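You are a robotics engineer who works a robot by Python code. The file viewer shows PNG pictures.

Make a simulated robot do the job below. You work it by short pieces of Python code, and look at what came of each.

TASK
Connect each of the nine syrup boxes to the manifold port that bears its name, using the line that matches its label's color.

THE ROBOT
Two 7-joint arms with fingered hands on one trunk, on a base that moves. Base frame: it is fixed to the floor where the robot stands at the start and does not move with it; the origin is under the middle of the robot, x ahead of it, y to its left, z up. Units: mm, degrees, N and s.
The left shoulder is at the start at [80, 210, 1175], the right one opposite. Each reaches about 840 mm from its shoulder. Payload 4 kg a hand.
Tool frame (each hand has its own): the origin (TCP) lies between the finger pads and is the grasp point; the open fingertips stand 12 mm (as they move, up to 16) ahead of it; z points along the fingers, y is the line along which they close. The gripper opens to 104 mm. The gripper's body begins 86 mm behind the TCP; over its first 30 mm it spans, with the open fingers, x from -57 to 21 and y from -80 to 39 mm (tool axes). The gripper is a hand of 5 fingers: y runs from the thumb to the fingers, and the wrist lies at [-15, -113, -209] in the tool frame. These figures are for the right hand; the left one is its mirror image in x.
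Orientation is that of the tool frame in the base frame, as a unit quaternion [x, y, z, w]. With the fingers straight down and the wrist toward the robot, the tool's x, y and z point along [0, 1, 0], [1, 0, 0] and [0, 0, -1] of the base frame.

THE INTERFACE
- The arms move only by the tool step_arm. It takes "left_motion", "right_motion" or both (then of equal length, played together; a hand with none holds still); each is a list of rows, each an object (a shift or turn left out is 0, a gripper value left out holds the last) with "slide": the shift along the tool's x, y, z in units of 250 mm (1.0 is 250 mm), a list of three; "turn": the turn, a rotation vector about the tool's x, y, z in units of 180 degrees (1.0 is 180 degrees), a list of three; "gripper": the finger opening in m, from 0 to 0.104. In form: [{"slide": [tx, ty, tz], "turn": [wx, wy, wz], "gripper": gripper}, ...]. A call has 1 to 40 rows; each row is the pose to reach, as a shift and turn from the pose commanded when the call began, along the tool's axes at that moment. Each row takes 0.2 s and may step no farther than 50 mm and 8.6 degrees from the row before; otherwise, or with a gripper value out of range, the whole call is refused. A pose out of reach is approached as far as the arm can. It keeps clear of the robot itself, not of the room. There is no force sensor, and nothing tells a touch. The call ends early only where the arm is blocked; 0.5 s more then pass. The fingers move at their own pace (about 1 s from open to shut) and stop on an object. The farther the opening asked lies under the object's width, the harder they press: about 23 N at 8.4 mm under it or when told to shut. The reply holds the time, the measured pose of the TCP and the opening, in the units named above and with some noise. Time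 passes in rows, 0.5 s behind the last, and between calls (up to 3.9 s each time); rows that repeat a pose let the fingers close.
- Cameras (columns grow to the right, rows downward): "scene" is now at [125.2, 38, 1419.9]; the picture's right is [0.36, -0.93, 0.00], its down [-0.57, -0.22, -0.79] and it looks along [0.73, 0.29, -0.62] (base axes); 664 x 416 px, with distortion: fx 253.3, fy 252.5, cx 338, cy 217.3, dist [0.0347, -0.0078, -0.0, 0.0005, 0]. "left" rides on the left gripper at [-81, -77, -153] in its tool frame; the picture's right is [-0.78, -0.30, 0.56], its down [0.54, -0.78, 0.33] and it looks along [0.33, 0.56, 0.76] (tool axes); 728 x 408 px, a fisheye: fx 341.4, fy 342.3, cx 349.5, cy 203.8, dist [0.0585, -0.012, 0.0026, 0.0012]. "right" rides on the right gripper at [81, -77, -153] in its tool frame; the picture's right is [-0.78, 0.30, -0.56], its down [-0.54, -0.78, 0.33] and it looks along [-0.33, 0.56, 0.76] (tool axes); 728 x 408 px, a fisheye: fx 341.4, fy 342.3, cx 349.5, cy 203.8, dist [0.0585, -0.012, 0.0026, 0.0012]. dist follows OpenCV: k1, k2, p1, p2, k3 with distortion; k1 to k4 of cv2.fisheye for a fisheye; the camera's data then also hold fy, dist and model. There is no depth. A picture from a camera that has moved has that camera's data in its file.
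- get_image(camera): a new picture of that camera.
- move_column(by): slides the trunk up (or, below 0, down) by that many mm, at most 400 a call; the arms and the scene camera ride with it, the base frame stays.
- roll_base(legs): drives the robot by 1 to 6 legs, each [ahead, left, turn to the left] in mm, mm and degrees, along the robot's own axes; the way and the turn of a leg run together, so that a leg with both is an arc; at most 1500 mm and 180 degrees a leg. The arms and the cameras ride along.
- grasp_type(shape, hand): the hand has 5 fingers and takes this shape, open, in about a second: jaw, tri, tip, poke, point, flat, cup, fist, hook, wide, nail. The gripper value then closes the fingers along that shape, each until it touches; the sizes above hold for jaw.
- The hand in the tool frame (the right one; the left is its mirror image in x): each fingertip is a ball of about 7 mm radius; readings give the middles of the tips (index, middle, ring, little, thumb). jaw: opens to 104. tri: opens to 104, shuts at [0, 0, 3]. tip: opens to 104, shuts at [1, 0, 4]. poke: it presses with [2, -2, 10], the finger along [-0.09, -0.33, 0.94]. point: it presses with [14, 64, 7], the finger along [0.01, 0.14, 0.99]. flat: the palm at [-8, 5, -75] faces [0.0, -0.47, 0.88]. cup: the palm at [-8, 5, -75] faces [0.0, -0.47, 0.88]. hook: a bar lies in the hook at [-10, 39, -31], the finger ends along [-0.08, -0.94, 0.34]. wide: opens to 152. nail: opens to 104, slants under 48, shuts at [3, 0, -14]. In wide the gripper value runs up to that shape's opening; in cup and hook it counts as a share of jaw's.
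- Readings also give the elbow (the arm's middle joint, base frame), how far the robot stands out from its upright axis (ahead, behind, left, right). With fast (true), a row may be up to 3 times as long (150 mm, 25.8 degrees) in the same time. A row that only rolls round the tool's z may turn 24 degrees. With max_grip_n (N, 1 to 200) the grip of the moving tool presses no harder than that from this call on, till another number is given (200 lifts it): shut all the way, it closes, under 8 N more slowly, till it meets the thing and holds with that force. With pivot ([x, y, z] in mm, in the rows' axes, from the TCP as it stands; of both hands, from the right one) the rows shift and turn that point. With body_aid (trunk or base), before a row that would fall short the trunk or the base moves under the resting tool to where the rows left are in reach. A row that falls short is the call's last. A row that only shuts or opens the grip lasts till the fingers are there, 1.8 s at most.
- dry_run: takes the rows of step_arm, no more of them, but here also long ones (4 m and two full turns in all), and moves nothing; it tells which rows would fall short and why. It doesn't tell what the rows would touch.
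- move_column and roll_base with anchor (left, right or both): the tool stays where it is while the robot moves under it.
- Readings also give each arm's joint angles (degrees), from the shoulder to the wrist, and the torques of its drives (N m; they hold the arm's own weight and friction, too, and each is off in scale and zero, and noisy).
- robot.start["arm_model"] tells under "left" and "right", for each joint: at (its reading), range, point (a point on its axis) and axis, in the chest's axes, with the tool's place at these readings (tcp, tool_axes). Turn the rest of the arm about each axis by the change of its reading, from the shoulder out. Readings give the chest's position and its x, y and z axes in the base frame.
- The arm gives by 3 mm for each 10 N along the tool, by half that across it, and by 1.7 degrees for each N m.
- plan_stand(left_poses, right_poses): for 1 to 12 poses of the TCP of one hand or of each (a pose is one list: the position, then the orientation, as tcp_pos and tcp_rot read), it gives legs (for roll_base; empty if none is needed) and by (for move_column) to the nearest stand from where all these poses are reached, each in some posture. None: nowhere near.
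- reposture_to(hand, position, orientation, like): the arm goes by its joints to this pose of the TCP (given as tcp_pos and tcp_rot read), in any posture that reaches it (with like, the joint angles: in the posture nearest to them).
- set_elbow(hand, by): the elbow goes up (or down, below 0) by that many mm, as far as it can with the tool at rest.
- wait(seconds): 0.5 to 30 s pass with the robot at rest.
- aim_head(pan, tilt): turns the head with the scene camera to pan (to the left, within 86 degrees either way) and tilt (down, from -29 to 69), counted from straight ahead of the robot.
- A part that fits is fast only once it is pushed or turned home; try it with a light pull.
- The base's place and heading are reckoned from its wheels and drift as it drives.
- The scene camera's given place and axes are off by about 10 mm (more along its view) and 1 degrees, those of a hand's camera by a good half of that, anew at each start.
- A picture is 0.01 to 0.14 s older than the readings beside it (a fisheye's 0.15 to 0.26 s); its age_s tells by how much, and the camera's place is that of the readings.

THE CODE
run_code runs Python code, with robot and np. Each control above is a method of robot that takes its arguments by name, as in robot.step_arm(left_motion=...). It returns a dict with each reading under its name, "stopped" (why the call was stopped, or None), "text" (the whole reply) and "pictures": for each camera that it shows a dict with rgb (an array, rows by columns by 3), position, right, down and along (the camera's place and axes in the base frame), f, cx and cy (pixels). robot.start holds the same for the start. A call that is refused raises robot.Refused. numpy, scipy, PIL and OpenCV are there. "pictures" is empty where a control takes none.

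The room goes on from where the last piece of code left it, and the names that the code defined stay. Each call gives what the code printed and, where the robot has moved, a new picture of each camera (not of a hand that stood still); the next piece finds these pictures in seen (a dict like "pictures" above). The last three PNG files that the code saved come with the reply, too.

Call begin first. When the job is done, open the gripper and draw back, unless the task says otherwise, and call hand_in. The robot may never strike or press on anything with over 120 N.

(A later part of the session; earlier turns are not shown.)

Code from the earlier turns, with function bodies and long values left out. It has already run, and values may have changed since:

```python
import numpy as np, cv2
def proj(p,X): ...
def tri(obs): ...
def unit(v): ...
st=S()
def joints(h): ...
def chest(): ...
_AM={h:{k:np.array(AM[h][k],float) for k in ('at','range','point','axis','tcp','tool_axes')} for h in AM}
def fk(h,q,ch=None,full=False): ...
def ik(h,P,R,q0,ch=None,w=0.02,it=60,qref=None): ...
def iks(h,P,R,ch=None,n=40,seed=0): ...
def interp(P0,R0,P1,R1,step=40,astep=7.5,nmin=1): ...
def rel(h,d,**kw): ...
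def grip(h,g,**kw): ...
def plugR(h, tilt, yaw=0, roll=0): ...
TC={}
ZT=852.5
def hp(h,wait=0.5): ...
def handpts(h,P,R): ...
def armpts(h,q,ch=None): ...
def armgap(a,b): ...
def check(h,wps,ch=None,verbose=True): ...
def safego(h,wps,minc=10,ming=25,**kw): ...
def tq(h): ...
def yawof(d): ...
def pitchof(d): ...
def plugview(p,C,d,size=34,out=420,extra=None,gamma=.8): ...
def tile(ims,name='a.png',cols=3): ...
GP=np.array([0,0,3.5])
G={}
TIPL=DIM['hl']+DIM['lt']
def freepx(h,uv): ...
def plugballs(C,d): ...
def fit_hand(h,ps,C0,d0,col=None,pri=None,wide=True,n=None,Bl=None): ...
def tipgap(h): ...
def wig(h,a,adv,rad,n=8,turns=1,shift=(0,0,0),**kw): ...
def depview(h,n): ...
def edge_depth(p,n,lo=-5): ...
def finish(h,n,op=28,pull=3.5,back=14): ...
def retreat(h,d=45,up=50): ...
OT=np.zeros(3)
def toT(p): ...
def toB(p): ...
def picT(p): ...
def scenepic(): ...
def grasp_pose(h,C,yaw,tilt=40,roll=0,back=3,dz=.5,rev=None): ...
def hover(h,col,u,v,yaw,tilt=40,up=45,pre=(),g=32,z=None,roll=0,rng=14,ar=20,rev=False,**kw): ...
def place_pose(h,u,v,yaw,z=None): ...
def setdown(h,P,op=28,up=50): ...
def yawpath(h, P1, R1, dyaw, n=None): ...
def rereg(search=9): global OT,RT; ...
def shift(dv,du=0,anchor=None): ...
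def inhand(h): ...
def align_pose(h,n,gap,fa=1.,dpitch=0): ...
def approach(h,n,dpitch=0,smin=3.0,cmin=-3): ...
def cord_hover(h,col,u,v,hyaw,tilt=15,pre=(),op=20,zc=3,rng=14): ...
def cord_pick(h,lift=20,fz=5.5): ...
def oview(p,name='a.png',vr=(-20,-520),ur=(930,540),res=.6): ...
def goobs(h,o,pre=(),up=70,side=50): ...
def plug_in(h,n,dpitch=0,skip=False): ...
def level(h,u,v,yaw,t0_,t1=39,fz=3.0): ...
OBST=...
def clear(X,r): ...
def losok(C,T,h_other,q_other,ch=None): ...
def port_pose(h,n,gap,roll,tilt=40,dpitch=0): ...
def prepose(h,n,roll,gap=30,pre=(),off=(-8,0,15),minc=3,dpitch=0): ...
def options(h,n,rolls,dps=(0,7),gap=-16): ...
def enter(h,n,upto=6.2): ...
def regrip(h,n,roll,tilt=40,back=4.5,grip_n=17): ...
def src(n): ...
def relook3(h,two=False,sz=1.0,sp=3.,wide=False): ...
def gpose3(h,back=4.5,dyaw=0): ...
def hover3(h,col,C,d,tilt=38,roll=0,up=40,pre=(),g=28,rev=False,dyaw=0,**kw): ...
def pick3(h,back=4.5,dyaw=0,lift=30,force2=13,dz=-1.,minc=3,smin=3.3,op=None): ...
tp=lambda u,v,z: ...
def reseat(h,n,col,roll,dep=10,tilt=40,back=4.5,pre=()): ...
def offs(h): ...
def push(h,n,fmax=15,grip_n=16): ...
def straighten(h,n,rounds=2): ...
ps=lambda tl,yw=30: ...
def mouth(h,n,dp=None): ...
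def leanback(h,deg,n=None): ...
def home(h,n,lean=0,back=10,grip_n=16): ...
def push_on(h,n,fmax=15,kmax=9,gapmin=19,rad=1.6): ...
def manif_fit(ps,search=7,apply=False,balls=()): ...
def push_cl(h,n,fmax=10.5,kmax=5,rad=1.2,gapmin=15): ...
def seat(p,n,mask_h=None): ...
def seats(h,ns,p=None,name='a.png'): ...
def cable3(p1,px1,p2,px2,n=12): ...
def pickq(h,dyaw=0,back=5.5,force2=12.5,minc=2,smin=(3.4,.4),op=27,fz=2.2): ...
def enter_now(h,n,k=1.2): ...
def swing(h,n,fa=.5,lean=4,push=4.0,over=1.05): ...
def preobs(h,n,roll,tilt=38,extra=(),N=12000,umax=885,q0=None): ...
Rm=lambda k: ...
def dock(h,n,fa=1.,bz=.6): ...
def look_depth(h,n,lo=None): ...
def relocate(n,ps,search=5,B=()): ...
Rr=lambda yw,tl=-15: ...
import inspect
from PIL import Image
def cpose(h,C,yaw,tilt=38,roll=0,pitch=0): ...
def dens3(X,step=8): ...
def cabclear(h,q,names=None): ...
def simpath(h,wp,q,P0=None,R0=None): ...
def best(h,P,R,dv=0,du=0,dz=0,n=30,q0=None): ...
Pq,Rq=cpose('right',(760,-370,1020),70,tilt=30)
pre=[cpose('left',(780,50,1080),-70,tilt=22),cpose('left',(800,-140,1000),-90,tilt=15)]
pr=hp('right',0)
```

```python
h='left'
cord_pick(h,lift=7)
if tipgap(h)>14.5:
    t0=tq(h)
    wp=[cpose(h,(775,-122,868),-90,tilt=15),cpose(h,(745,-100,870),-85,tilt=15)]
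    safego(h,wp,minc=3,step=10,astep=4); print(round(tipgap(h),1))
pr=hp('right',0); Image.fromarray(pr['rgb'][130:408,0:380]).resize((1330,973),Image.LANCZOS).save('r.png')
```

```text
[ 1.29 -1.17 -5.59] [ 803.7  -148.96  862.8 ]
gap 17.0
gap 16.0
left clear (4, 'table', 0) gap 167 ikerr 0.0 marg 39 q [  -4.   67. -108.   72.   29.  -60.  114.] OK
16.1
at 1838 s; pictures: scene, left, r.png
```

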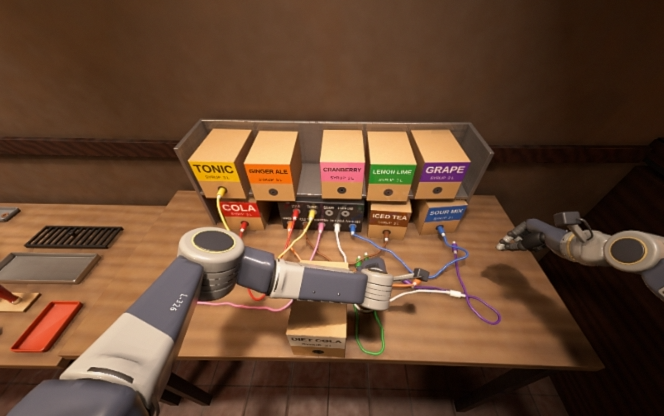

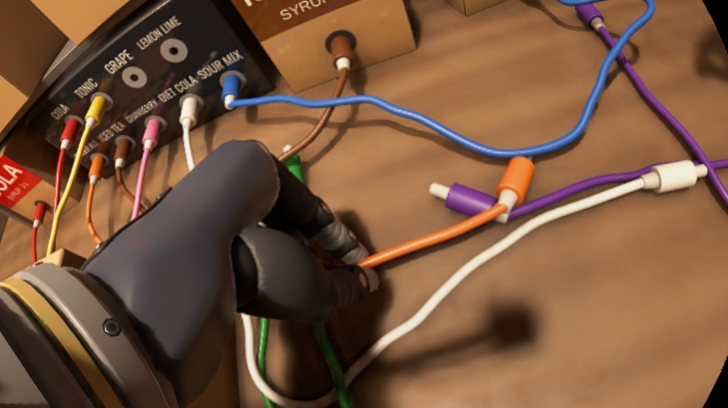

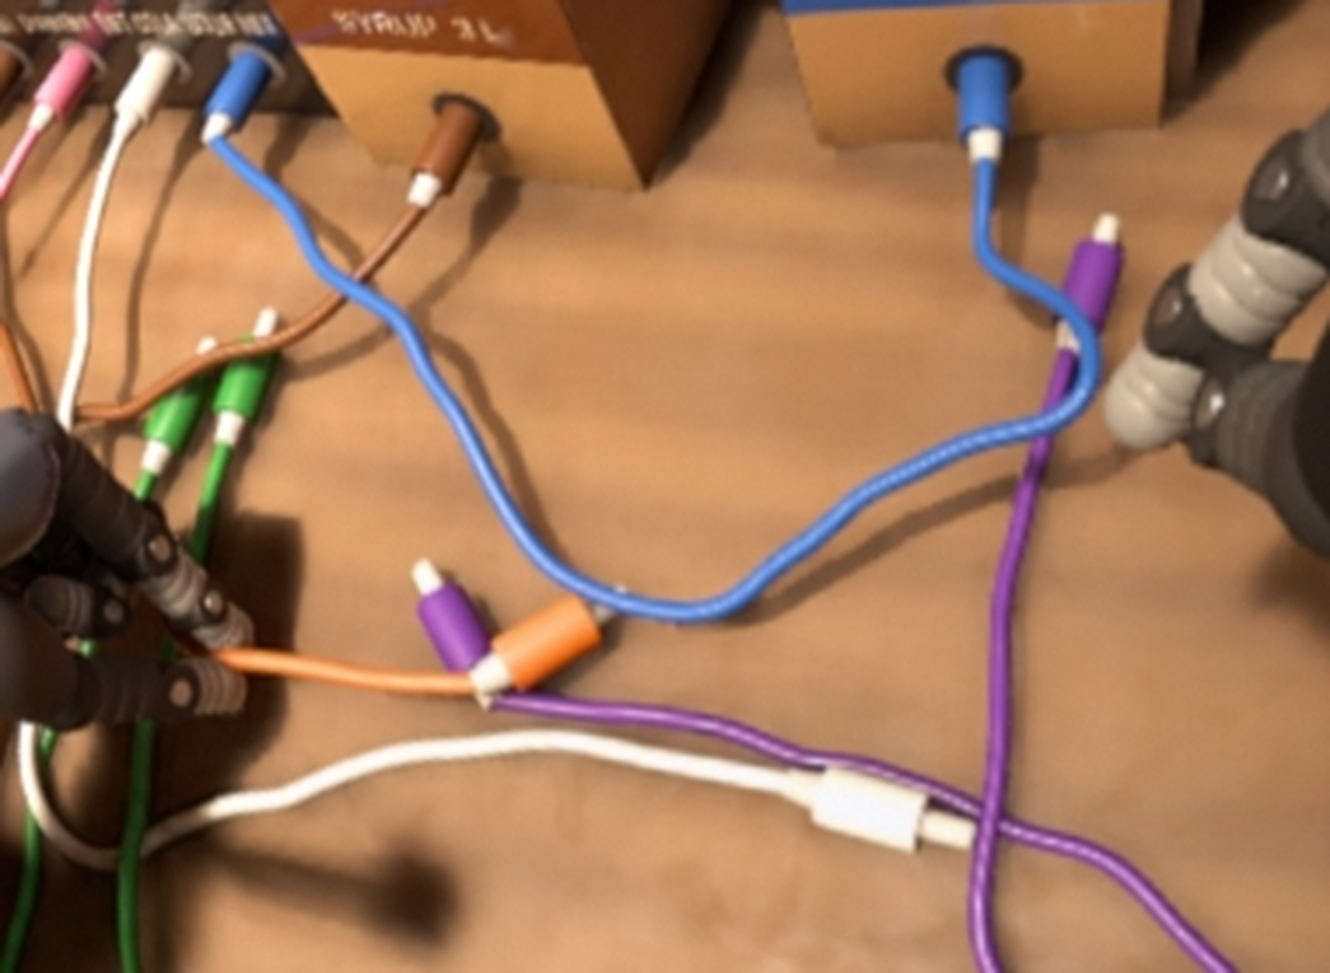

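```python
h='left'
wp=[cpose(h,(718,-100,878),-80,tilt=15),cpose(h,(695,-110,915),-65,tilt=12)]
safego(h,wp,minc=3,step=10,astep=4); print(round(tipgap(h),1))
pr=hp('right',0); Image.fromarray(pr['rgb'][130:408,0:380]).resize((1330,973),Image.LANCZOS).save('r.png')
```

```text
left clear (13, 'table', 0) gap 157 ikerr 0.0 marg 27 q [-15.  69. -99.  75.  34. -88. 129.] OK
16.6
at 1840 s; pictures: scene, left, r.png
```

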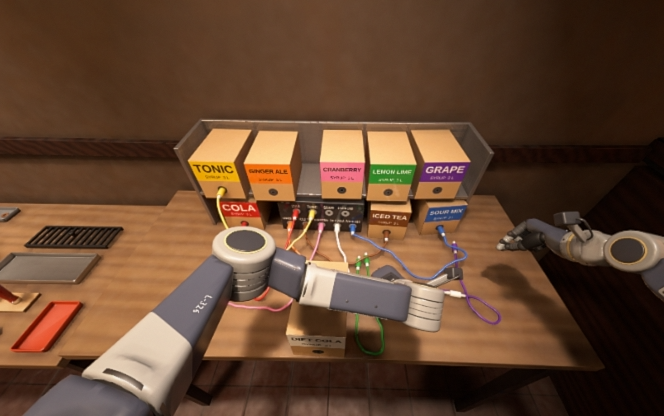

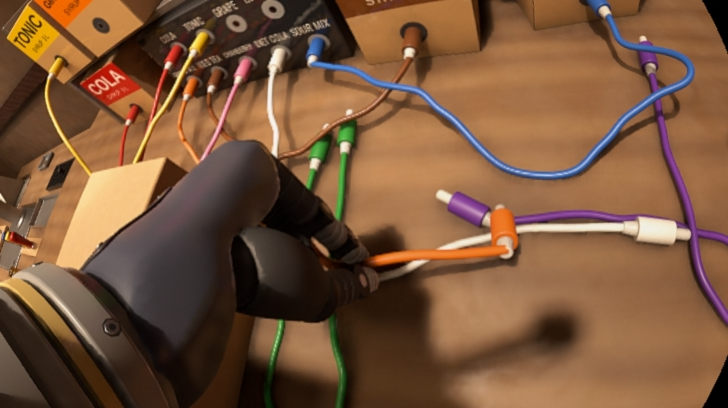

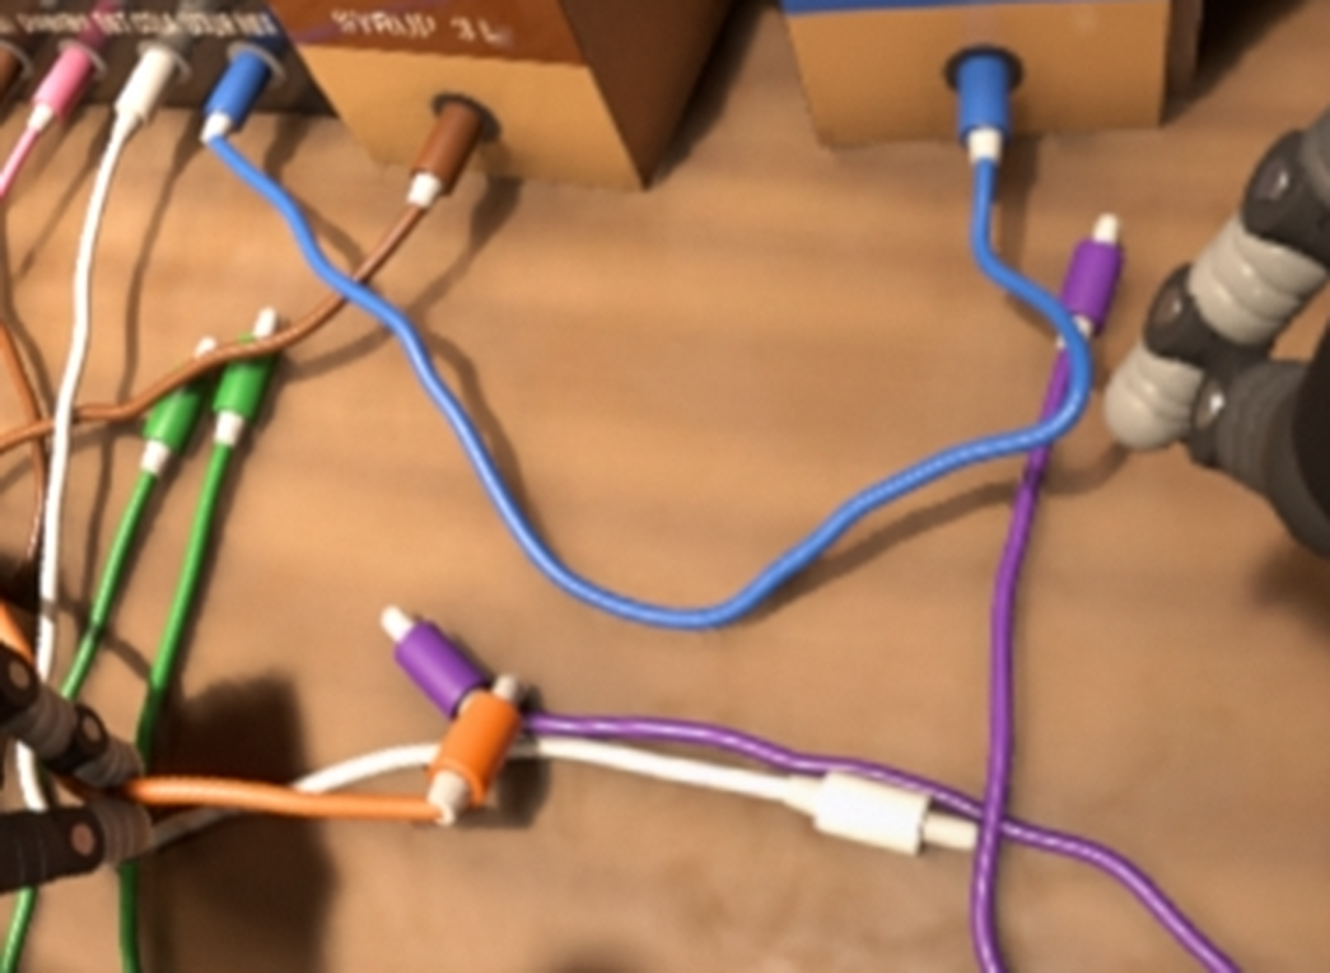

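```python
h='left'
wp=[cpose(h,(665,-118,910),-62,tilt=14),cpose(h,(630,-122,895),-62,tilt=15)]
safego(h,wp,minc=3,step=10,astep=4); print(round(tipgap(h),1))
pr=hp('right',0); Image.fromarray(pr['rgb'][130:408,0:380]).resize((1330,973),Image.LANCZOS).save('r.png')
```

```text
left clear (34, 'table', 0) gap 159 ikerr 0.0 marg 22 q [ -20.   64. -101.   79.   31.  -93.  143.] OK
16.5
at 1842 s; pictures: scene, left, r.png
```

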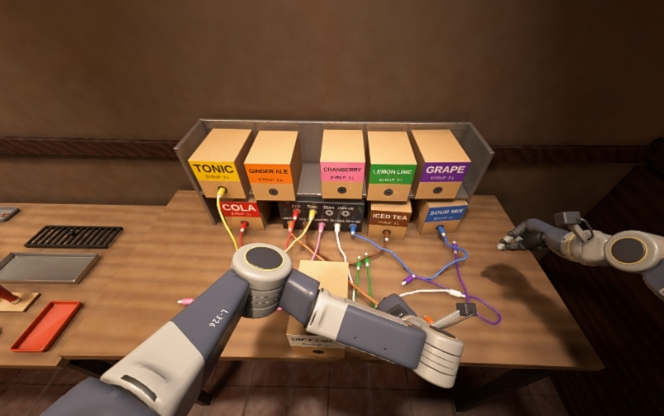

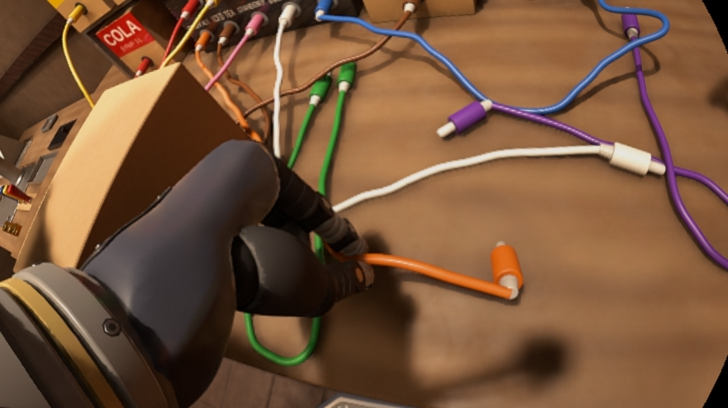

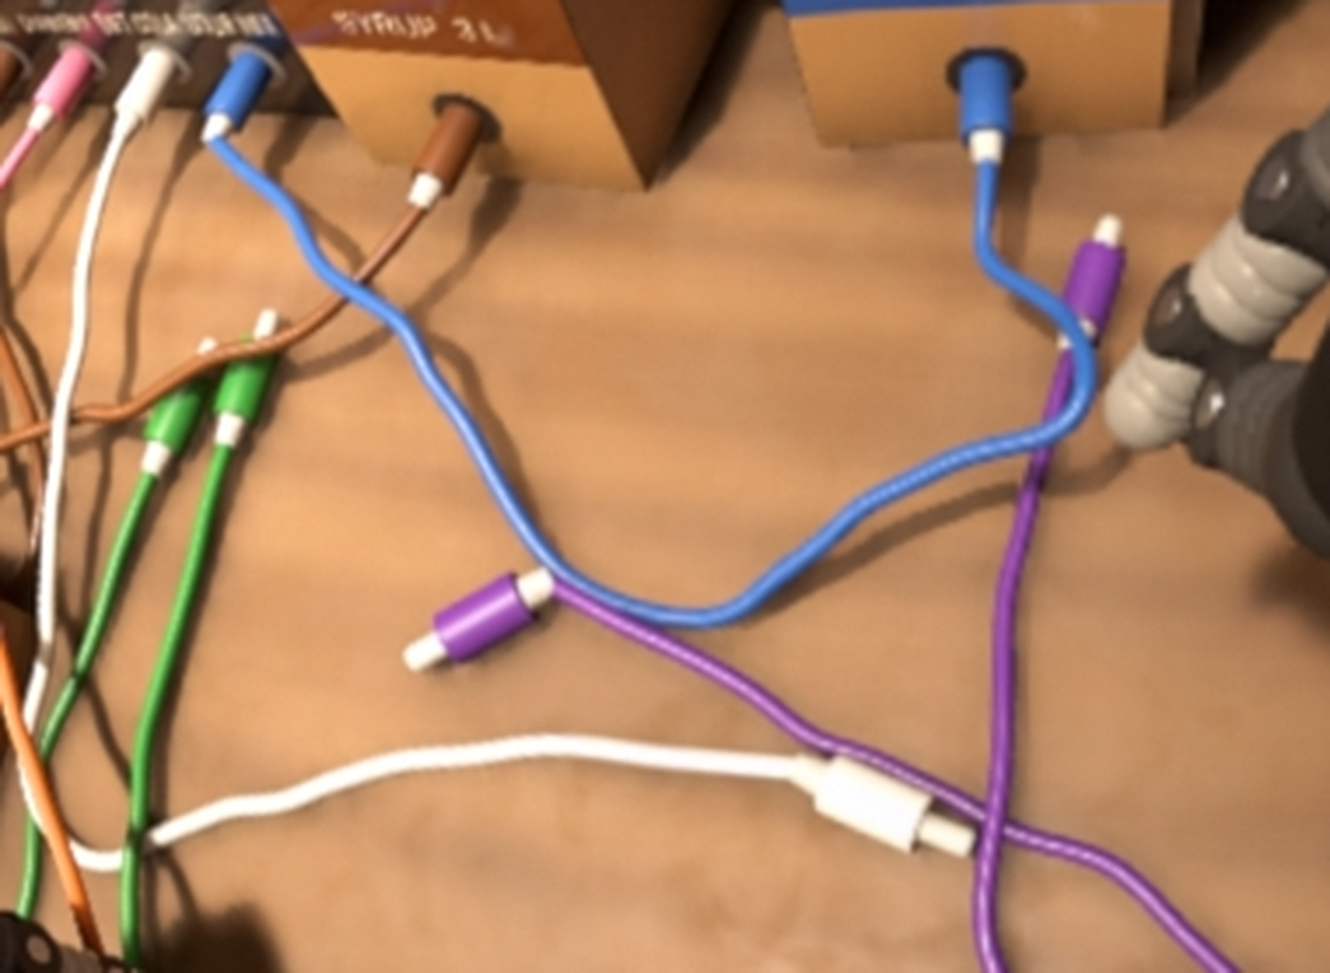

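```python
h='left'
safego(h,[cpose(h,(636,-130,866),-62,tilt=15)],minc=1,step=6,astep=4)
grip(h,20); grip(h,20); rel(h,[0,0,60],step=12)
P,R=st.cmd[h]
safego(h,[(P+[20,20,130],R),cpose(h,(760,400,1080),-45,tilt=38)],minc=15)
p=scenepic(); oview(p,'a.png',vr=(300,-520),ur=(980,540),res=.65)
```

```text
left clear (5, 'table', 0) gap 186 ikerr 0.0 marg 24 q [ -23.   62. -102.   72.   29.  -89.  142.] OK
left clear (57, 'diet', 4) gap 140 ikerr 0.0 marg 8 q [  92.   86. -100.  111.   50.  -39.   96.] OK
at 1853 s; pictures: scene, left, a.png
```

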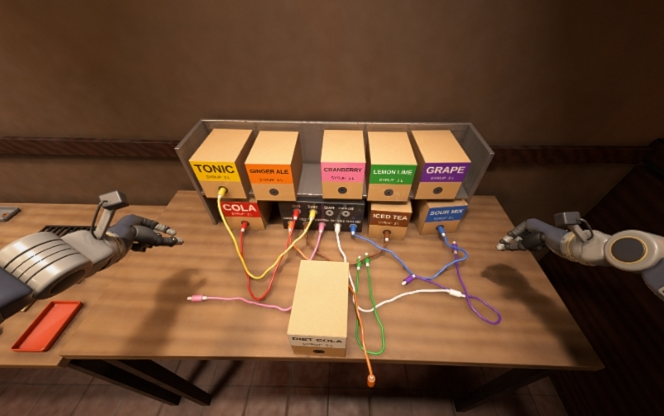

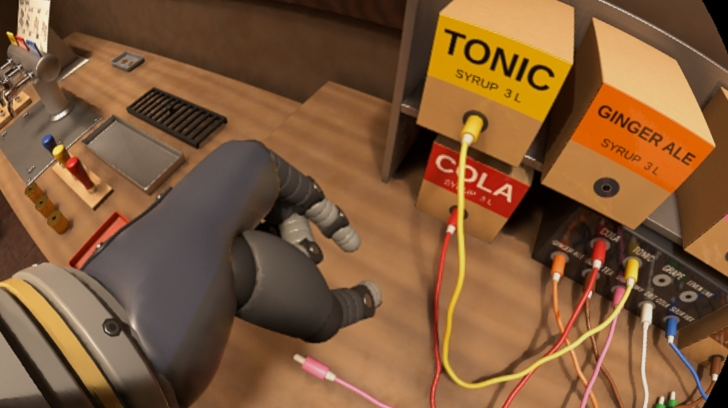

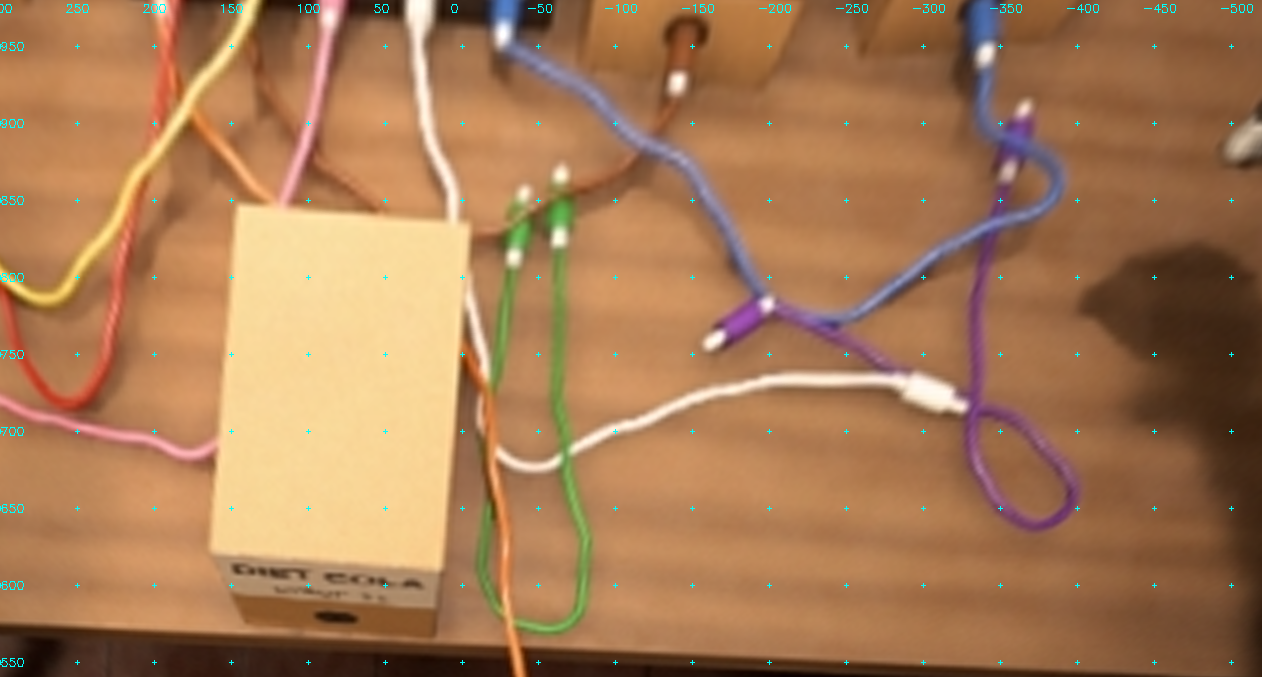

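```python
print(OBST['table'], {k:v for k,v in st.r.items() if 'stand' in k or 'out' in k})
Pq,Rq=cpose('right',(520,-170,900),95,tilt=25)
safego('right',[cpose('right',(560,-260,1000),90,tilt=28),(Pq,Rq)],minc=15,g=27)
p=scenepic(); pr=hp('right')
Image.fromarray(p['rgb'][330:416,320:420]).resize((800,688),Image.LANCZOS).save('s.png')
Image.fromarray(pr['rgb']).resize((1456,816),Image.LANCZOS).save('r.png')
```

```text
([550, -620, 820], [1250, 1500, 852.5]) {"left joints allow a turn about the tool's z of": [180.0, -130.0], 'stands out': [544.0, 270.0, 568.0, 559.0]}
right clear (61, 'table', 0) gap 510 ikerr 43.4 marg 1 q [  99.   83. -146.  124.  163.   12.  -77.] OK
at 1863 s; pictures: scene, right, s.png, r.png
```

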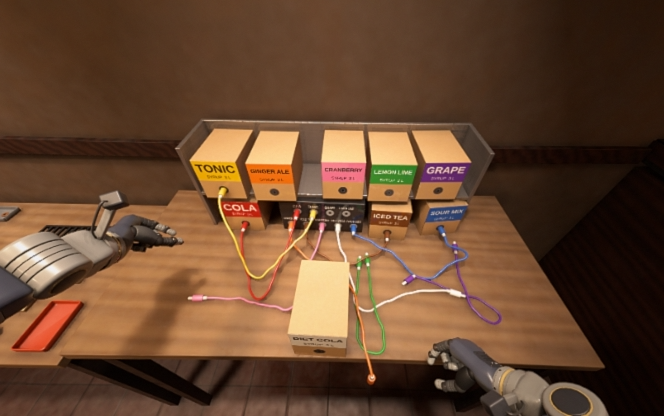

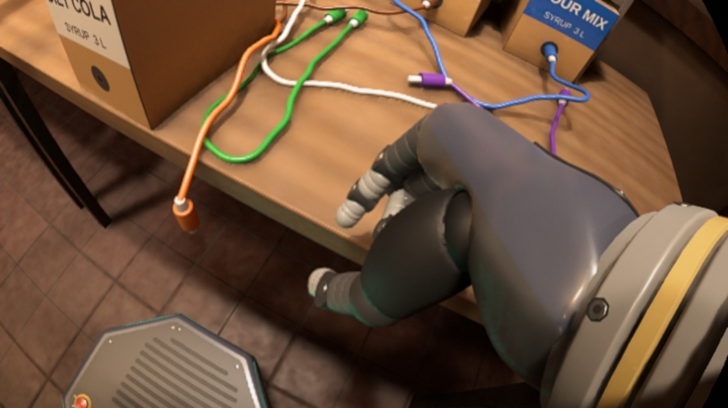

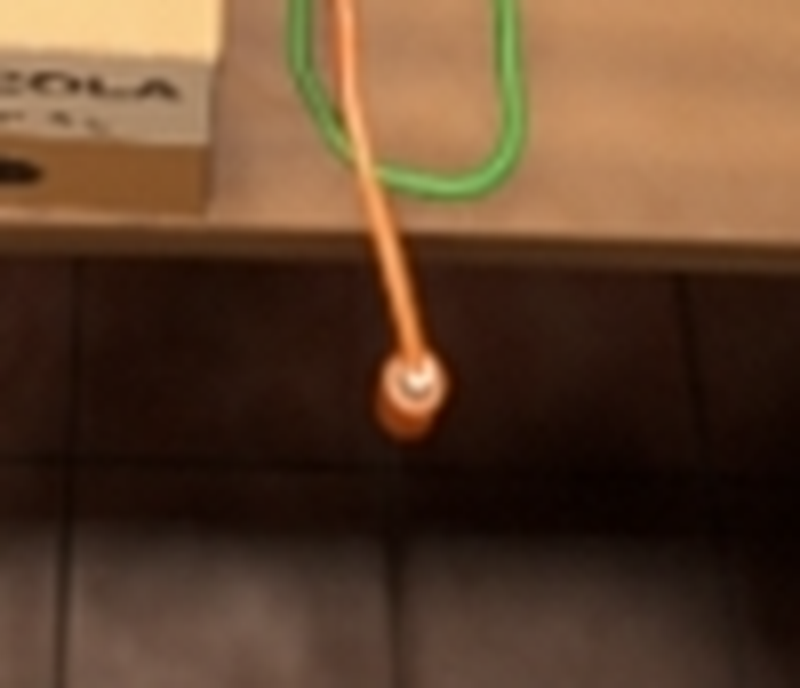

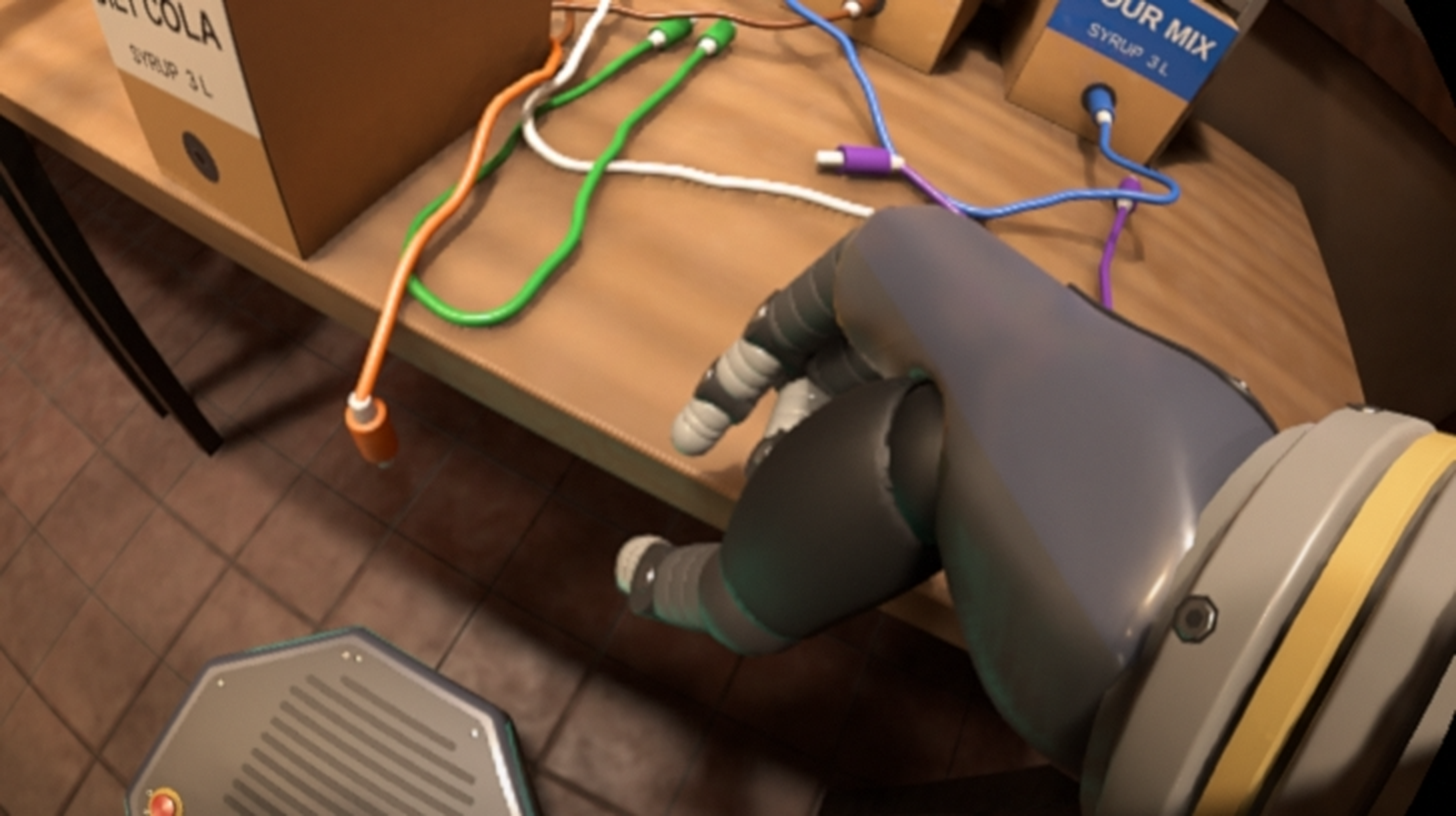

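```python
T1,r1=tri([(p,(320+417/8,330+378/8)),(pr,(360/2,402/2))]); T2,r2=tri([(p,(320+403/8,330+413/8)),(pr,(385/2,465/2))]); print(T1,r1,T2,r2,np.linalg.norm(T1-T2))
d0=unit(T2-T1); C0=T2-d0*TIPL
C,d,s_=fit_hand('right',[pr,p],C0,d0,'orange',None,True); print(C,d,s_,yawof(d),pitchof(d))
tile([plugview(pr,C,d),plugview(p,C,d)])
print(joints('right').round()); print(src('iks')); print(src('ik'))
```

```text
[526.05 -43.08 841.62] [[0.0, -0.4], [-0.6, 0.7]] [526.02 -43.66 792.18] [[-0.0, 0.5], [0.7, -0.9]] 49.437082624983425
[526.94 -42.12 824.24] [-0.03  0.   -1.  ] [3.56, 4.98] 170.19653681651843 -88.32905185831032
[ 63. -27.  -8. 123.  40. -96. -49.]
(h, P, R, ch=None, n=40, seed=0)
at 1863 s; pictures: a.png
```

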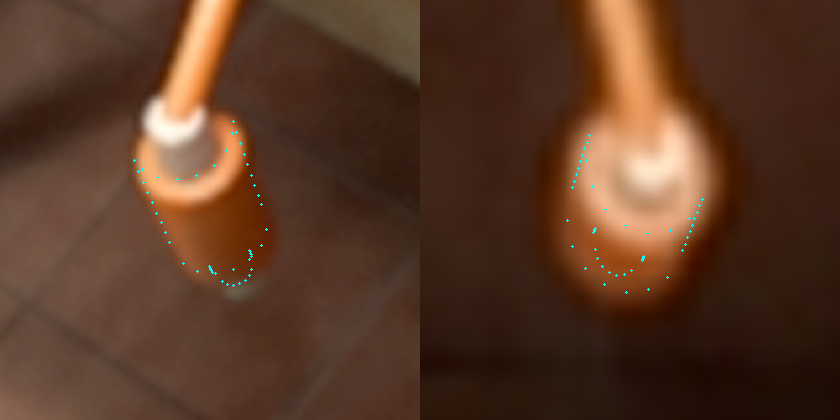

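```python
Cor=np.array([526.5,-42.8,820.])
def chx(du=0,dv=0,dz=0):
    c=chest(); return (c[0]+[du,dv,dz],c[1])
def pathok(h,q,wp,ch,m=None):
    P0,R0=fk(h,q,ch); we=0; wm=1e9; rg=_AM[h]['range']; wc=(1e9,)
    for P,R in wp:
        for p_,r_ in interp(P0,R0,P,R,30,8):
            q,e=ik(h,p_,r_,q,ch,it=25); we=max(we,e); wm=min(wm,np.minimum(q-rg[:,0],rg[:,1]-q).min())
            if e>8: return q,we,wm,wc
            wc=min(wc,clear(*armpts(h,q,ch)))
        P0,R0=P,R
    return q,we,wm,wc
import time; t_=time.time()
h='right'
for (du,dv) in ((0,100),(-80,100)):
  ch=chx(du,dv)
  for H in (180,150,125):
    P,R=cpose(h,Cor+[0,0,5],H,tilt=45,pitch=-88)
    wp=[cpose(h,(540,-50,930),H,tilt=45,pitch=-60),cpose(h,(600,-50,1030),120,tilt=45,pitch=-30),cpose(h,(720,30,1060),70,tilt=45,roll=30),cpose(h,(880,200,1040),5,tilt=45,roll=60)]
    seenq=[]
    for mg,q,el in iks(h,P,R,ch,n=16):
        if any(abs(q-s).max()<40 for s in seenq): continue
        seenq.append(q); qf,we,wm,wc=pathok(h,q,wp,ch)
        if we<8 or len(seenq)<3: print(du,dv,H,round(mg),q.round(),el.round(),'->',qf.round(),round(we,1),round(wm),wc)
print(time.time()-t_)
```

```text
0 100 180 30 [  27.  -36.    9.  108. -118.   76.   21.] [ 157.   18. 1061.] -> [  24.   10.   -0.  126. -136.  114.  149.] 9.1 1 (5.174478101689353, 'diet', 2)
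0 100 180 21 [ -19.  -45.   22.  108.   79.  -47. -147.] [ 110. -137. 1093.] -> [ -39.    4.   66.  125.   42. -114.  -61.] 15.8 1 (5.173647047675519, 'diet', 2)
0 100 150 15 [   4.  -51.   -0.  112.   63.  -20. -133.] [  82.  -54. 1118.] -> [  26.   12.   -4.  126.   43. -114.  -21.] 11.9 1 (-2.167218101057415, 'table', 0)
0 100 150 15 [  13.  -51.   -1.  112. -114.   26.   39.] [  88.  -17. 1118.] -> [  30.   12.   -7.  126. -136.  114.  160.] 9.2 1 (-2.148792972884962, 'table', 0)
0 100 150 12 [  48.  -52.   -5.  112.   62.  -51. -160.] [ 161.  114. 1125.] -> [ -9.  45. -29.  75.  12. -79. 159.] 0.3 5 (-2.017783305751209, 'table', 0)
0 100 125 26 [ -73.  -40.    1.  110.  123.   69. -137.] [ 262. -271. 1074.] -> [ -94.  -65.   35.  138.  163.   56. -132.] 62.2 1 (-8.0, 'table', 0)
0 100 125 12 [ 24. -54. -19. 110. -47.  -5. -27.] [  93.   29. 1133.] -> [  -1.   14.   26.  126.   38. -114.  -26.] 36.4 1 (-8.0, 'table', 0)
-80 100 180 43 [   8.  -23.   12.  102. -120.   68.   37.] [ 114.  -48. 1024.] -> [ -19.   36.   40.  101. -163.  113.  171.] 21.3 1 (5.174544598753307, 'diet', 2)
-80 100 180 36 [ -28.  -30.   31.  102.   70.  -52. -135.] [  96. -140. 1040.] -> [ -33.   12.   57.  111.   33. -114.  -97.] 8.3 1 (11.788090313501357, 'table', 0)
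-80 100 180 19 [  49.  -23.  -13.  102.   50.  -80. -153.] [ 156.   27. 1024.] -> [-20.  55.  -8.  51.   6. -70. 145.] 0.2 7 (5.174760161378888, 'diet', 2)
-80 100 150 31 [ -5. -35.   2. 108.  33. -24. -96.] [  60.  -87. 1056.] -> [-35.  57.  27.  51. -16. -68. 132.] 0.3 1 (-1.9916186107001295, 'table', 0)
-80 100 150 24 [   8.  -35.   -4.  108. -140.   28.   70.] [  62.  -46. 1057.] -> [ -19.   36.   40.  101. -163.  113.  171.] 21.3 1 (-2.127354504379923, 'table', 0)
-80 100 150 22 [  64.  -43.  -22.  108.   45.  -53. -150.] [ 145.  121. 1087.] -> [ -9.  59. -33.  51.  22. -67. 155.] 0.3 13 (-1.9052368268097553, 'table', 0)
-80 100 125 29 [ 25. -37. -26. 106. -36. -19. -33.] [  65.    3. 1065.] -> [-28.  56.  12.  51.  -7. -69. 138.] 0.2 4 (-8.0, 'table', 0)
-80 100 125 21 [ -75.  -32.   19.  106.  133.   59. -151.] [ 190. -242. 1049.] -> [ -83.  -41.   46.  126.  163.   62. -170.] 90.8 1 (-8.0, 'table', 0)
6.495424270629883
at 1863 s; pictures: none, as the robot has not moved
```

```python
print(OT, st.r.get('base_pos'), [k for k in st.r.keys()])
def pathok2(h,q,wp,ch):
    P0,R0=fk(h,q,ch); we=0; wm=1e9; rg=_AM[h]['range']; wc=(1e9,); wel=1e9; mid=rg.mean(1); hw=(rg[:,1]-rg[:,0])/2
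    for P,R in wp:
        for p_,r_ in interp(P0,R0,P,R,30,8):
            z=(q-mid)/hw; qr=q-np.clip(z**5*6,-4,4); q,e=ik(h,p_,r_,q,ch,it=30,qref=qr); we=max(we,e); wm=min(wm,np.minimum(q-rg[:,0],rg[:,1]-q).min())
            el=fk(h,q,ch,True)[2][3]; wel=min(wel,np.hypot(*(el-ch[0])[:2]))
            if e>8: return q,we,wm,wc,wel
            wc=min(wc,clear(*armpts(h,q,ch)))
        P0,R0=P,R
    return q,we,wm,wc,wel
h='right'; t_=time.time()
for (du,dv) in ((-100,100),(-170,100),(-170,0)):
  ch=chx(du,dv)
  for H in (175,155):
    P,R=cpose(h,Cor+[0,0,5],H,tilt=42,pitch=-88)
    wp=[cpose(h,(535,-50,930),H,tilt=42,pitch=-60),cpose(h,(590,-60,1030),120,tilt=42,pitch=-20),cpose(h,(680,0,1060),70,tilt=42,roll=20),cpose(h,(750,130,1070),20,tilt=42,roll=55)]
    seenq=[]
    for mg,q,el in iks(h,P,R,ch,n=24):
        if q[5]>0 or np.hypot(*(el-ch[0])[:2])<190 or any(abs(q-s).max()<25 for s in seenq): continue
        seenq.append(q); qf,we,wm,wc,wel=pathok2(h,q,wp,ch)
        print(du,dv,H,round(mg),q.round(),el.round(),'->',qf.round(),round(we,1),round(wm),round(wc[0]),round(wel))
print(time.time()-t_)
```

```text
[-0.18  4.06  0.  ] None ['stopped', 'text', 'clock', 'left_tcp_pos', 'left_tcp_rot', 'left_gripper_width', 'left_shape', 'left_fingertips', 'left_joint angles', 'left_joint torques', 'left_elbow', 'right_tcp_pos', 'right_tcp_rot', 'right_gripper_width', 'right_shape', 'right_fingertips', 'right_joint angles', 'right_joint torques', 'right_elbow', 'trunk travel left (down, up)', 'robot x, y, heading', 'stands out', 'chest position', 'chest axes', 'head pan, tilt', 'pictures']
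-100 100 175 37 [ -24.  -28.   27.  101.   68.  -46. -135.] [  79. -127. 1036.] -> [ -15.   22.   41.  107.   31. -114.  -63.] 11.9 1 10 212
-100 100 175 14 [ -81.  -52.   36.  101.   76.   -4. -105.] [ 171. -316. 1122.] -> [-106.  -58.  101.  103.   84.  -71.   -1.] 12.1 1 10 445
-100 100 175 12 [-84. -54.  35. 101.  49.  -1. -75.] [ 184. -324. 1130.] -> [-106.  -62.   98.  102.   84.  -65.    8.] 18.5 1 10 479
-100 100 175 8 [-91. -58.  33. 101. -79.  -6.  59.] [ 216. -338. 1149.] -> [-106.  -65.   34.  108.  -53.  -11.   54.] 58.2 1 1000000000 504
-100 100 175 2 [  94.   56. -145.  101.  -56.   -2.   32.] [ 194. -329. 1136.] -> [  33.  123. -146.  100.   44.    7.  159.] 13.9 1 10 447
-100 100 155 35 [   0.  -31.    2.  105.   47.  -29. -116.] [  55.  -69. 1045.] -> [-27.  42.  17.  85.   2. -96. 112.] 2.9 1 1 202
-100 100 155 29 [-49. -37.  22. 105.   1. -15. -45.] [  89. -214. 1064.] -> [-106.  -51.  103.  105.   76.  -75.   -8.] 9.6 1 1 386
-100 100 155 25 [-64. -41.  26. 105. -27. -17.  -8.] [ 122. -258. 1078.] -> [-98. -65.  51. 119.  28. -31.  -9.] 8.4 1 1 443
-170 100 175 39 [ -24.  -12.   32.   93.   60.  -54. -133.] [  78.  -95. 1003.] -> [-40.  64.  57.  66. -27. -83.  90.] 0.1 1 10 214
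-170 100 175 12 [  77.   57. -135.   93.  -47.   -1.   34.] [ 196. -329. 1139.] -> [  31.  118. -146.   84.   23.   18.  164.] 8.2 1 10 459
-170 100 175 11 [ -96.  -51.   49.   93.   79.   -7. -100.] [ 163. -314. 1112.] -> [-106.  -60.   81.   98.   84.  -53.  -69.] 32.0 1 11 462
-170 100 175 1 [-26.  70. 146.  93. -19. -89. 146.] [ 411.   58. 1204.] -> [-25.  91. 135. 100. -52. -80. 171.] 8.6 1 10 341
-170 100 155 49 [   3.  -17.   -0.   98.   39.  -34. -108.] [  50.  -67. 1011.] -> [-24.  53.  21.  66.  -1. -87. 107.] 0.0 7 1 205
-170 100 155 40 [-61. -26.  39.  98.  18. -21. -62.] [  73. -195. 1030.] -> [-106.  -38.   98.  104.   55.  -69.  -44.] 26.7 1 1 323
-170 100 155 18 [-89. -40.  45.  98. -18. -21.  -4.] [ 135. -277. 1072.] -> [-106.  -60.   56.  106.   19.  -28.   -5.] 11.5 1 1 463
-170 100 155 11 [  84.   45. -136.   98.  -27.  -24.   12.] [ 162. -295. 1089.] -> [  38.  114. -146.   99.   48.   13.   56.] 18.2 1 1 476
-170 100 155 1 [-50.  64. 146.  98.  13. -76. 167.] [ 330.  143. 1178.] -> [-24.  98. 146. 107. -39. -66. 171.] 12.8 1 1 283
-170 0 175 53 [ -35.  -13.   20.   94.   45.  -37. -111.] [  83. -215. 1004.] -> [-45.  65.  49.  56. -28. -76. 105.] 0.0 9 10 215
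-170 0 175 53 [  -9.  -12.   -0.   94.   45.  -41. -117.] [  77. -185. 1002.] -> [-35.  59.  24.  56. -10. -80. 115.] 0.0 13 10 221
-170 0 175 37 [-70. -19.  44.  94.  43. -29. -96.] [ 104. -272. 1013.] -> [-51.  76.  73.  56. -48. -69.  95.] 0.0 7 10 184
-170 0 175 14 [  59.   51. -133.   94.  -28.  -19.   20.] [ 262. -391. 1113.] -> [  25.  117. -146.   93.   40.   17.   91.] 11.6 1 10 453
-170 0 175 1 [-54.  69. 146.  94.   1. -78. 159.] [ 320.   60. 1198.] -> [-35.  99. 146. 102. -46. -65. 171.] 12.2 1 10 250
-170 0 155 52 [-37. -13.   9.  95.  -9. -26. -46.] [  83. -224. 1005.] -> [-44.  64.  46.  56. -26. -77. 106.] 0.0 10 1 215
-170 0 155 50 [ 15. -16. -30.  95.   6. -26. -76.] [  58. -156. 1009.] -> [-23.  57.  -2.  56.   8. -80. 126.] 0.0 20 1 199
-170 0 155 9 [  93.   21. -138.   95.  -23.  -31.  -15.] [ 134. -293. 1017.] -> [ -6.  63. -41.  56.  35. -74. 141.] 0.0 22 1 357
16.662627935409546
at 1863 s; pictures: none, as the robot has not moved
```

```python
safego('right',[cpose('right',(560,-260,1000),90,tilt=28)],minc=15)
shift(30,du=-170)
print(src('findobs')); print(joints('right').round(),joints('left').round())
```

```text
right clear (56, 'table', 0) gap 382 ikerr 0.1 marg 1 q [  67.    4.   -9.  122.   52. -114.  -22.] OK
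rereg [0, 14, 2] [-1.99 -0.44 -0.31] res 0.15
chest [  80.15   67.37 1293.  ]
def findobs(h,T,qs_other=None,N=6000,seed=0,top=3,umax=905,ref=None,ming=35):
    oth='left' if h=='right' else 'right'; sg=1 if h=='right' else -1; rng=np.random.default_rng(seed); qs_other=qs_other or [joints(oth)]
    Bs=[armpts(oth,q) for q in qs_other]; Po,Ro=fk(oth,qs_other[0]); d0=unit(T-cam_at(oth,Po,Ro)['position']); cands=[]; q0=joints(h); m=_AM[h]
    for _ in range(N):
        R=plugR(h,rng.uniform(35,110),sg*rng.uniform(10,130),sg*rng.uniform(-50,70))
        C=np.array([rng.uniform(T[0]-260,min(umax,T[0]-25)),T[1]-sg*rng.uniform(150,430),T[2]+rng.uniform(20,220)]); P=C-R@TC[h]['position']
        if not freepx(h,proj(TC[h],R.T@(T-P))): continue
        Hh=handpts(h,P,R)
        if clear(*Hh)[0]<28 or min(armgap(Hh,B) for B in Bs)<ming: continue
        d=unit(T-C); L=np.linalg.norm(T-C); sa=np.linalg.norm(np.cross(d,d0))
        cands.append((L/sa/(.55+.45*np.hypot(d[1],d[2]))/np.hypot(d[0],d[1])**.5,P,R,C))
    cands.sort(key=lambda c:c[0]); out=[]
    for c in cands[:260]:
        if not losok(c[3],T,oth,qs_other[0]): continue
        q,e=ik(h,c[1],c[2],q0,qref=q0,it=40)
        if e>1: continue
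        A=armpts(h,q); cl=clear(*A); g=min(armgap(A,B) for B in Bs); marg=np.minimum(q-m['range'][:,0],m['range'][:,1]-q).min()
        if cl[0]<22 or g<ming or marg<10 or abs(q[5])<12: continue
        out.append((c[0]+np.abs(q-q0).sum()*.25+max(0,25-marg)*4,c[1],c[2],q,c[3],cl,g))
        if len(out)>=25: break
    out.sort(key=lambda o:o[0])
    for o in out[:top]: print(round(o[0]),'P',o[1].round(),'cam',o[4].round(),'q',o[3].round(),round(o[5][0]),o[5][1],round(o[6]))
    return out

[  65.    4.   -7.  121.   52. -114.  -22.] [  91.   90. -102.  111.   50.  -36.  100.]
at 1867 s; pictures: scene, right, left
```

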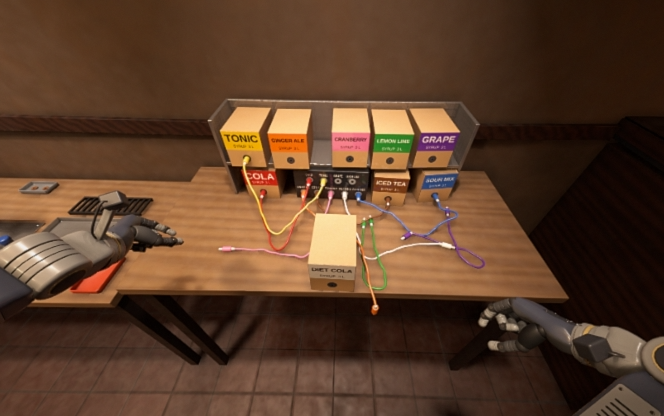

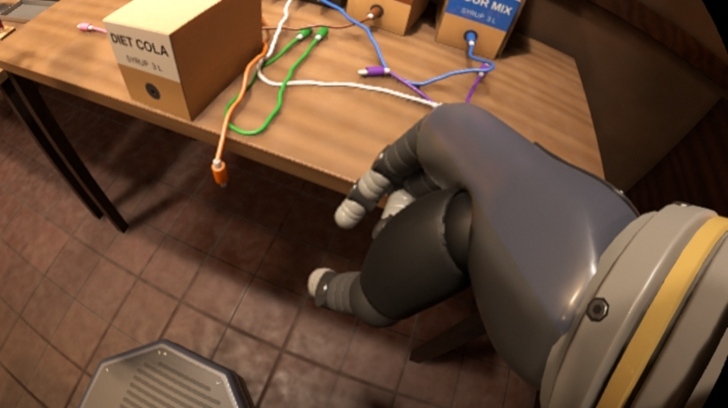

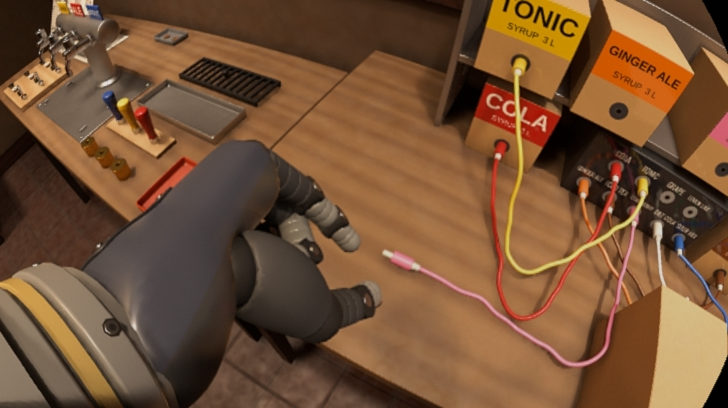

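```python
h='right'; HH=172
Pg,Rg=cpose(h,Cor+[0,0,5],HH,tilt=40,pitch=-88); upv=-unit(np.cross(Rg[:,1],[0,0,1])); upv*=np.sign(-upv[0]); print(upv)
Ps=Pg+upv*45+[0,0,10]
wp=[cpose(h,(480,-150,950),130,tilt=35,pitch=-30),cpose(h,(475,-60,880),160,tilt=40,pitch=-70),(Ps,Rg)]
print(check(h,wp)); q=simpath(h,wp+[(Pg,Rg)],joints(h)); qg=q
Bs=[armpts(h,q)]; rng=np.random.default_rng(1); cands=[]; hh='left'; T=Cor
for _ in range(15000):
    R=plugR(hh,rng.uniform(10,110),-rng.uniform(20,150),rng.uniform(-70,50))
    Cc=np.array([rng.uniform(490,545),rng.uniform(110,260),rng.uniform(820,980)]); P=Cc-R@TC[hh]['position']
    if not freepx(hh,proj(TC[hh],R.T@(T-P))): continue
    Hh=handpts(hh,P,R)
    if clear(*Hh)[0]<25 or armgap(Hh,Bs[0])<45: continue
    dd=unit(T-Cc); cands.append((np.linalg.norm(T-Cc)/np.hypot(dd[0],dd[1]),P,R,Cc))
cands.sort(key=lambda c:c[0]); out=[]; m=_AM[hh]; q0=joints(hh)
for c in cands[:200]:
    q,e=ik(hh,c[1],c[2],q0,qref=q0,it=40)
    if e>1: continue
    A=armpts(hh,q); cl=clear(*A); gp=armgap(A,Bs[0]); marg=np.minimum(q-m['range'][:,0],m['range'][:,1]-q).min()
    if cl[0]<22 or gp<45 or marg<12 or abs(q[5])<12: continue
    out.append((c[0]+np.abs(q-q0).sum()*.2,c[1],c[2],q,c[3],cl,gp))
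out.sort(key=lambda o:o[0])
for o in out[:5]: print(round(o[0]),'P',o[1].round(),'cam',o[4].round(),'q',o[3].round(),round(o[5][0]),o[5][1],round(o[6]))
```

```text
[-0.99  0.14 -0.  ]
right clear (56, 'table', 0) gap 414 ikerr 0.0 marg 3 q [  30.  -25.  -22.  102.   47.  -47. -137.] OK
(True, 55.80282157170723, np.float64(414.04806053361665))
[ 480. -150.  953.] [ 46.  10. -27. 111.  39. -99. -44.] 0.3 (101, 'table', 0) (409.1, 'red', 2)
[473. -59. 883.] [ 37. -19. -31. 114.  25. -66. -95.] 0.0 (63, 'table', 0) (336.3, 'red', 2)
[479. -36. 837.] [  30.  -25.  -21.  102.   47.  -47. -137.] 0.0 (56, 'table', 0) (326.3, 'red', 2)
[524. -42. 827.] [  31.  -16.  -25.   95.   47.  -46. -132.] 0.3 (11, 'table', 0) (298.3, 'red', 2)
215 P [437. -12. 737.] cam [492. 115. 872.] q [  50.   23. -111.   67.   59.  -27.  105.] 40 table 66
216 P [453. -23. 745.] cam [501. 112. 875.] q [  45.   24. -108.   65.   68.  -23.   97.] 33 table 55
216 P [476.   2. 716.] cam [492. 111. 875.] q [  47.   19. -105.   62.   39.  -19.  105.] 43 table 74
218 P [534.  10. 687.] cam [494. 113. 847.] q [  17.   28. -103.   34.   46.   19.   99.] 36 table 84
221 P [460. -33. 716.] cam [500. 110. 841.] q [  17.   40. -129.   50.   53.   14.  149.] 26 table 78
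at 1867 s; pictures: scene
```

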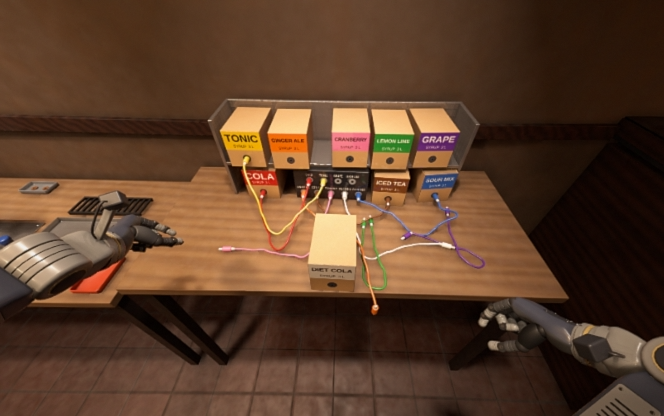

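```python
o=out[0]; Po=o[1]+[10,35,0]; Ro=o[2]
safego('left',[(Po+[-10,200,230],Ro),(Po+[0,80,20],Ro),(Po,Ro)],minc=20)
safego('right',wp,minc=20,g=28)
def vlook(two=True,wide=True):
    g=G['right']; ps=[hp('right')]+([hp('left',0)] if two else [])
    C,d,s_=fit_hand('right',ps,g['C'],g['d'],'orange',None,wide); g.update(C=C,d=d,T=ps[0]['T'],ps=ps,s=s_)
    P,R=g['T']; f=np.array(st.r['right_fingertips']); tips=P+f[[0,4]]@R.T
    print('plug',C,d,s_,'tips mid - plug',tips.mean(0)-C)
    tile([plugview(q,C,d,size=50,out=500,extra=tips) for q in ps])
G['right']=dict(col='orange',C=Cor.copy(),d=np.array([0,0,-1.]))
vlook()
```

```text
left clear (31, 'table', 13) gap 314 ikerr 0.0 marg 16 q [  50.   32. -120.   68.   73.  -21.  102.] OK
right clear (56, 'table', 0) gap 63 ikerr 0.0 marg 3 q [  30.  -25.  -21.  102.   47.  -48. -137.] OK
<string>:10: RuntimeWarning: invalid value encountered in divide
plug [nan nan nan] [nan nan nan] [nan, nan] tips mid - plug [nan nan nan]
Traceback (most recent call last):
  File "code265", line 11, in <module>
    vlook()
    ~~~~~^^
  File "code265", line 9, in vlook
    tile([plugview(q,C,d,size=50,out=500,extra=tips) for q in ps])
          ~~~~~~~~^^^^^^^^^^^^^^^^^^^^^^^^^^^^^^^^^^
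ValueError: cannot convert float NaN to integer
at 1876 s; pictures: scene, right, left
```

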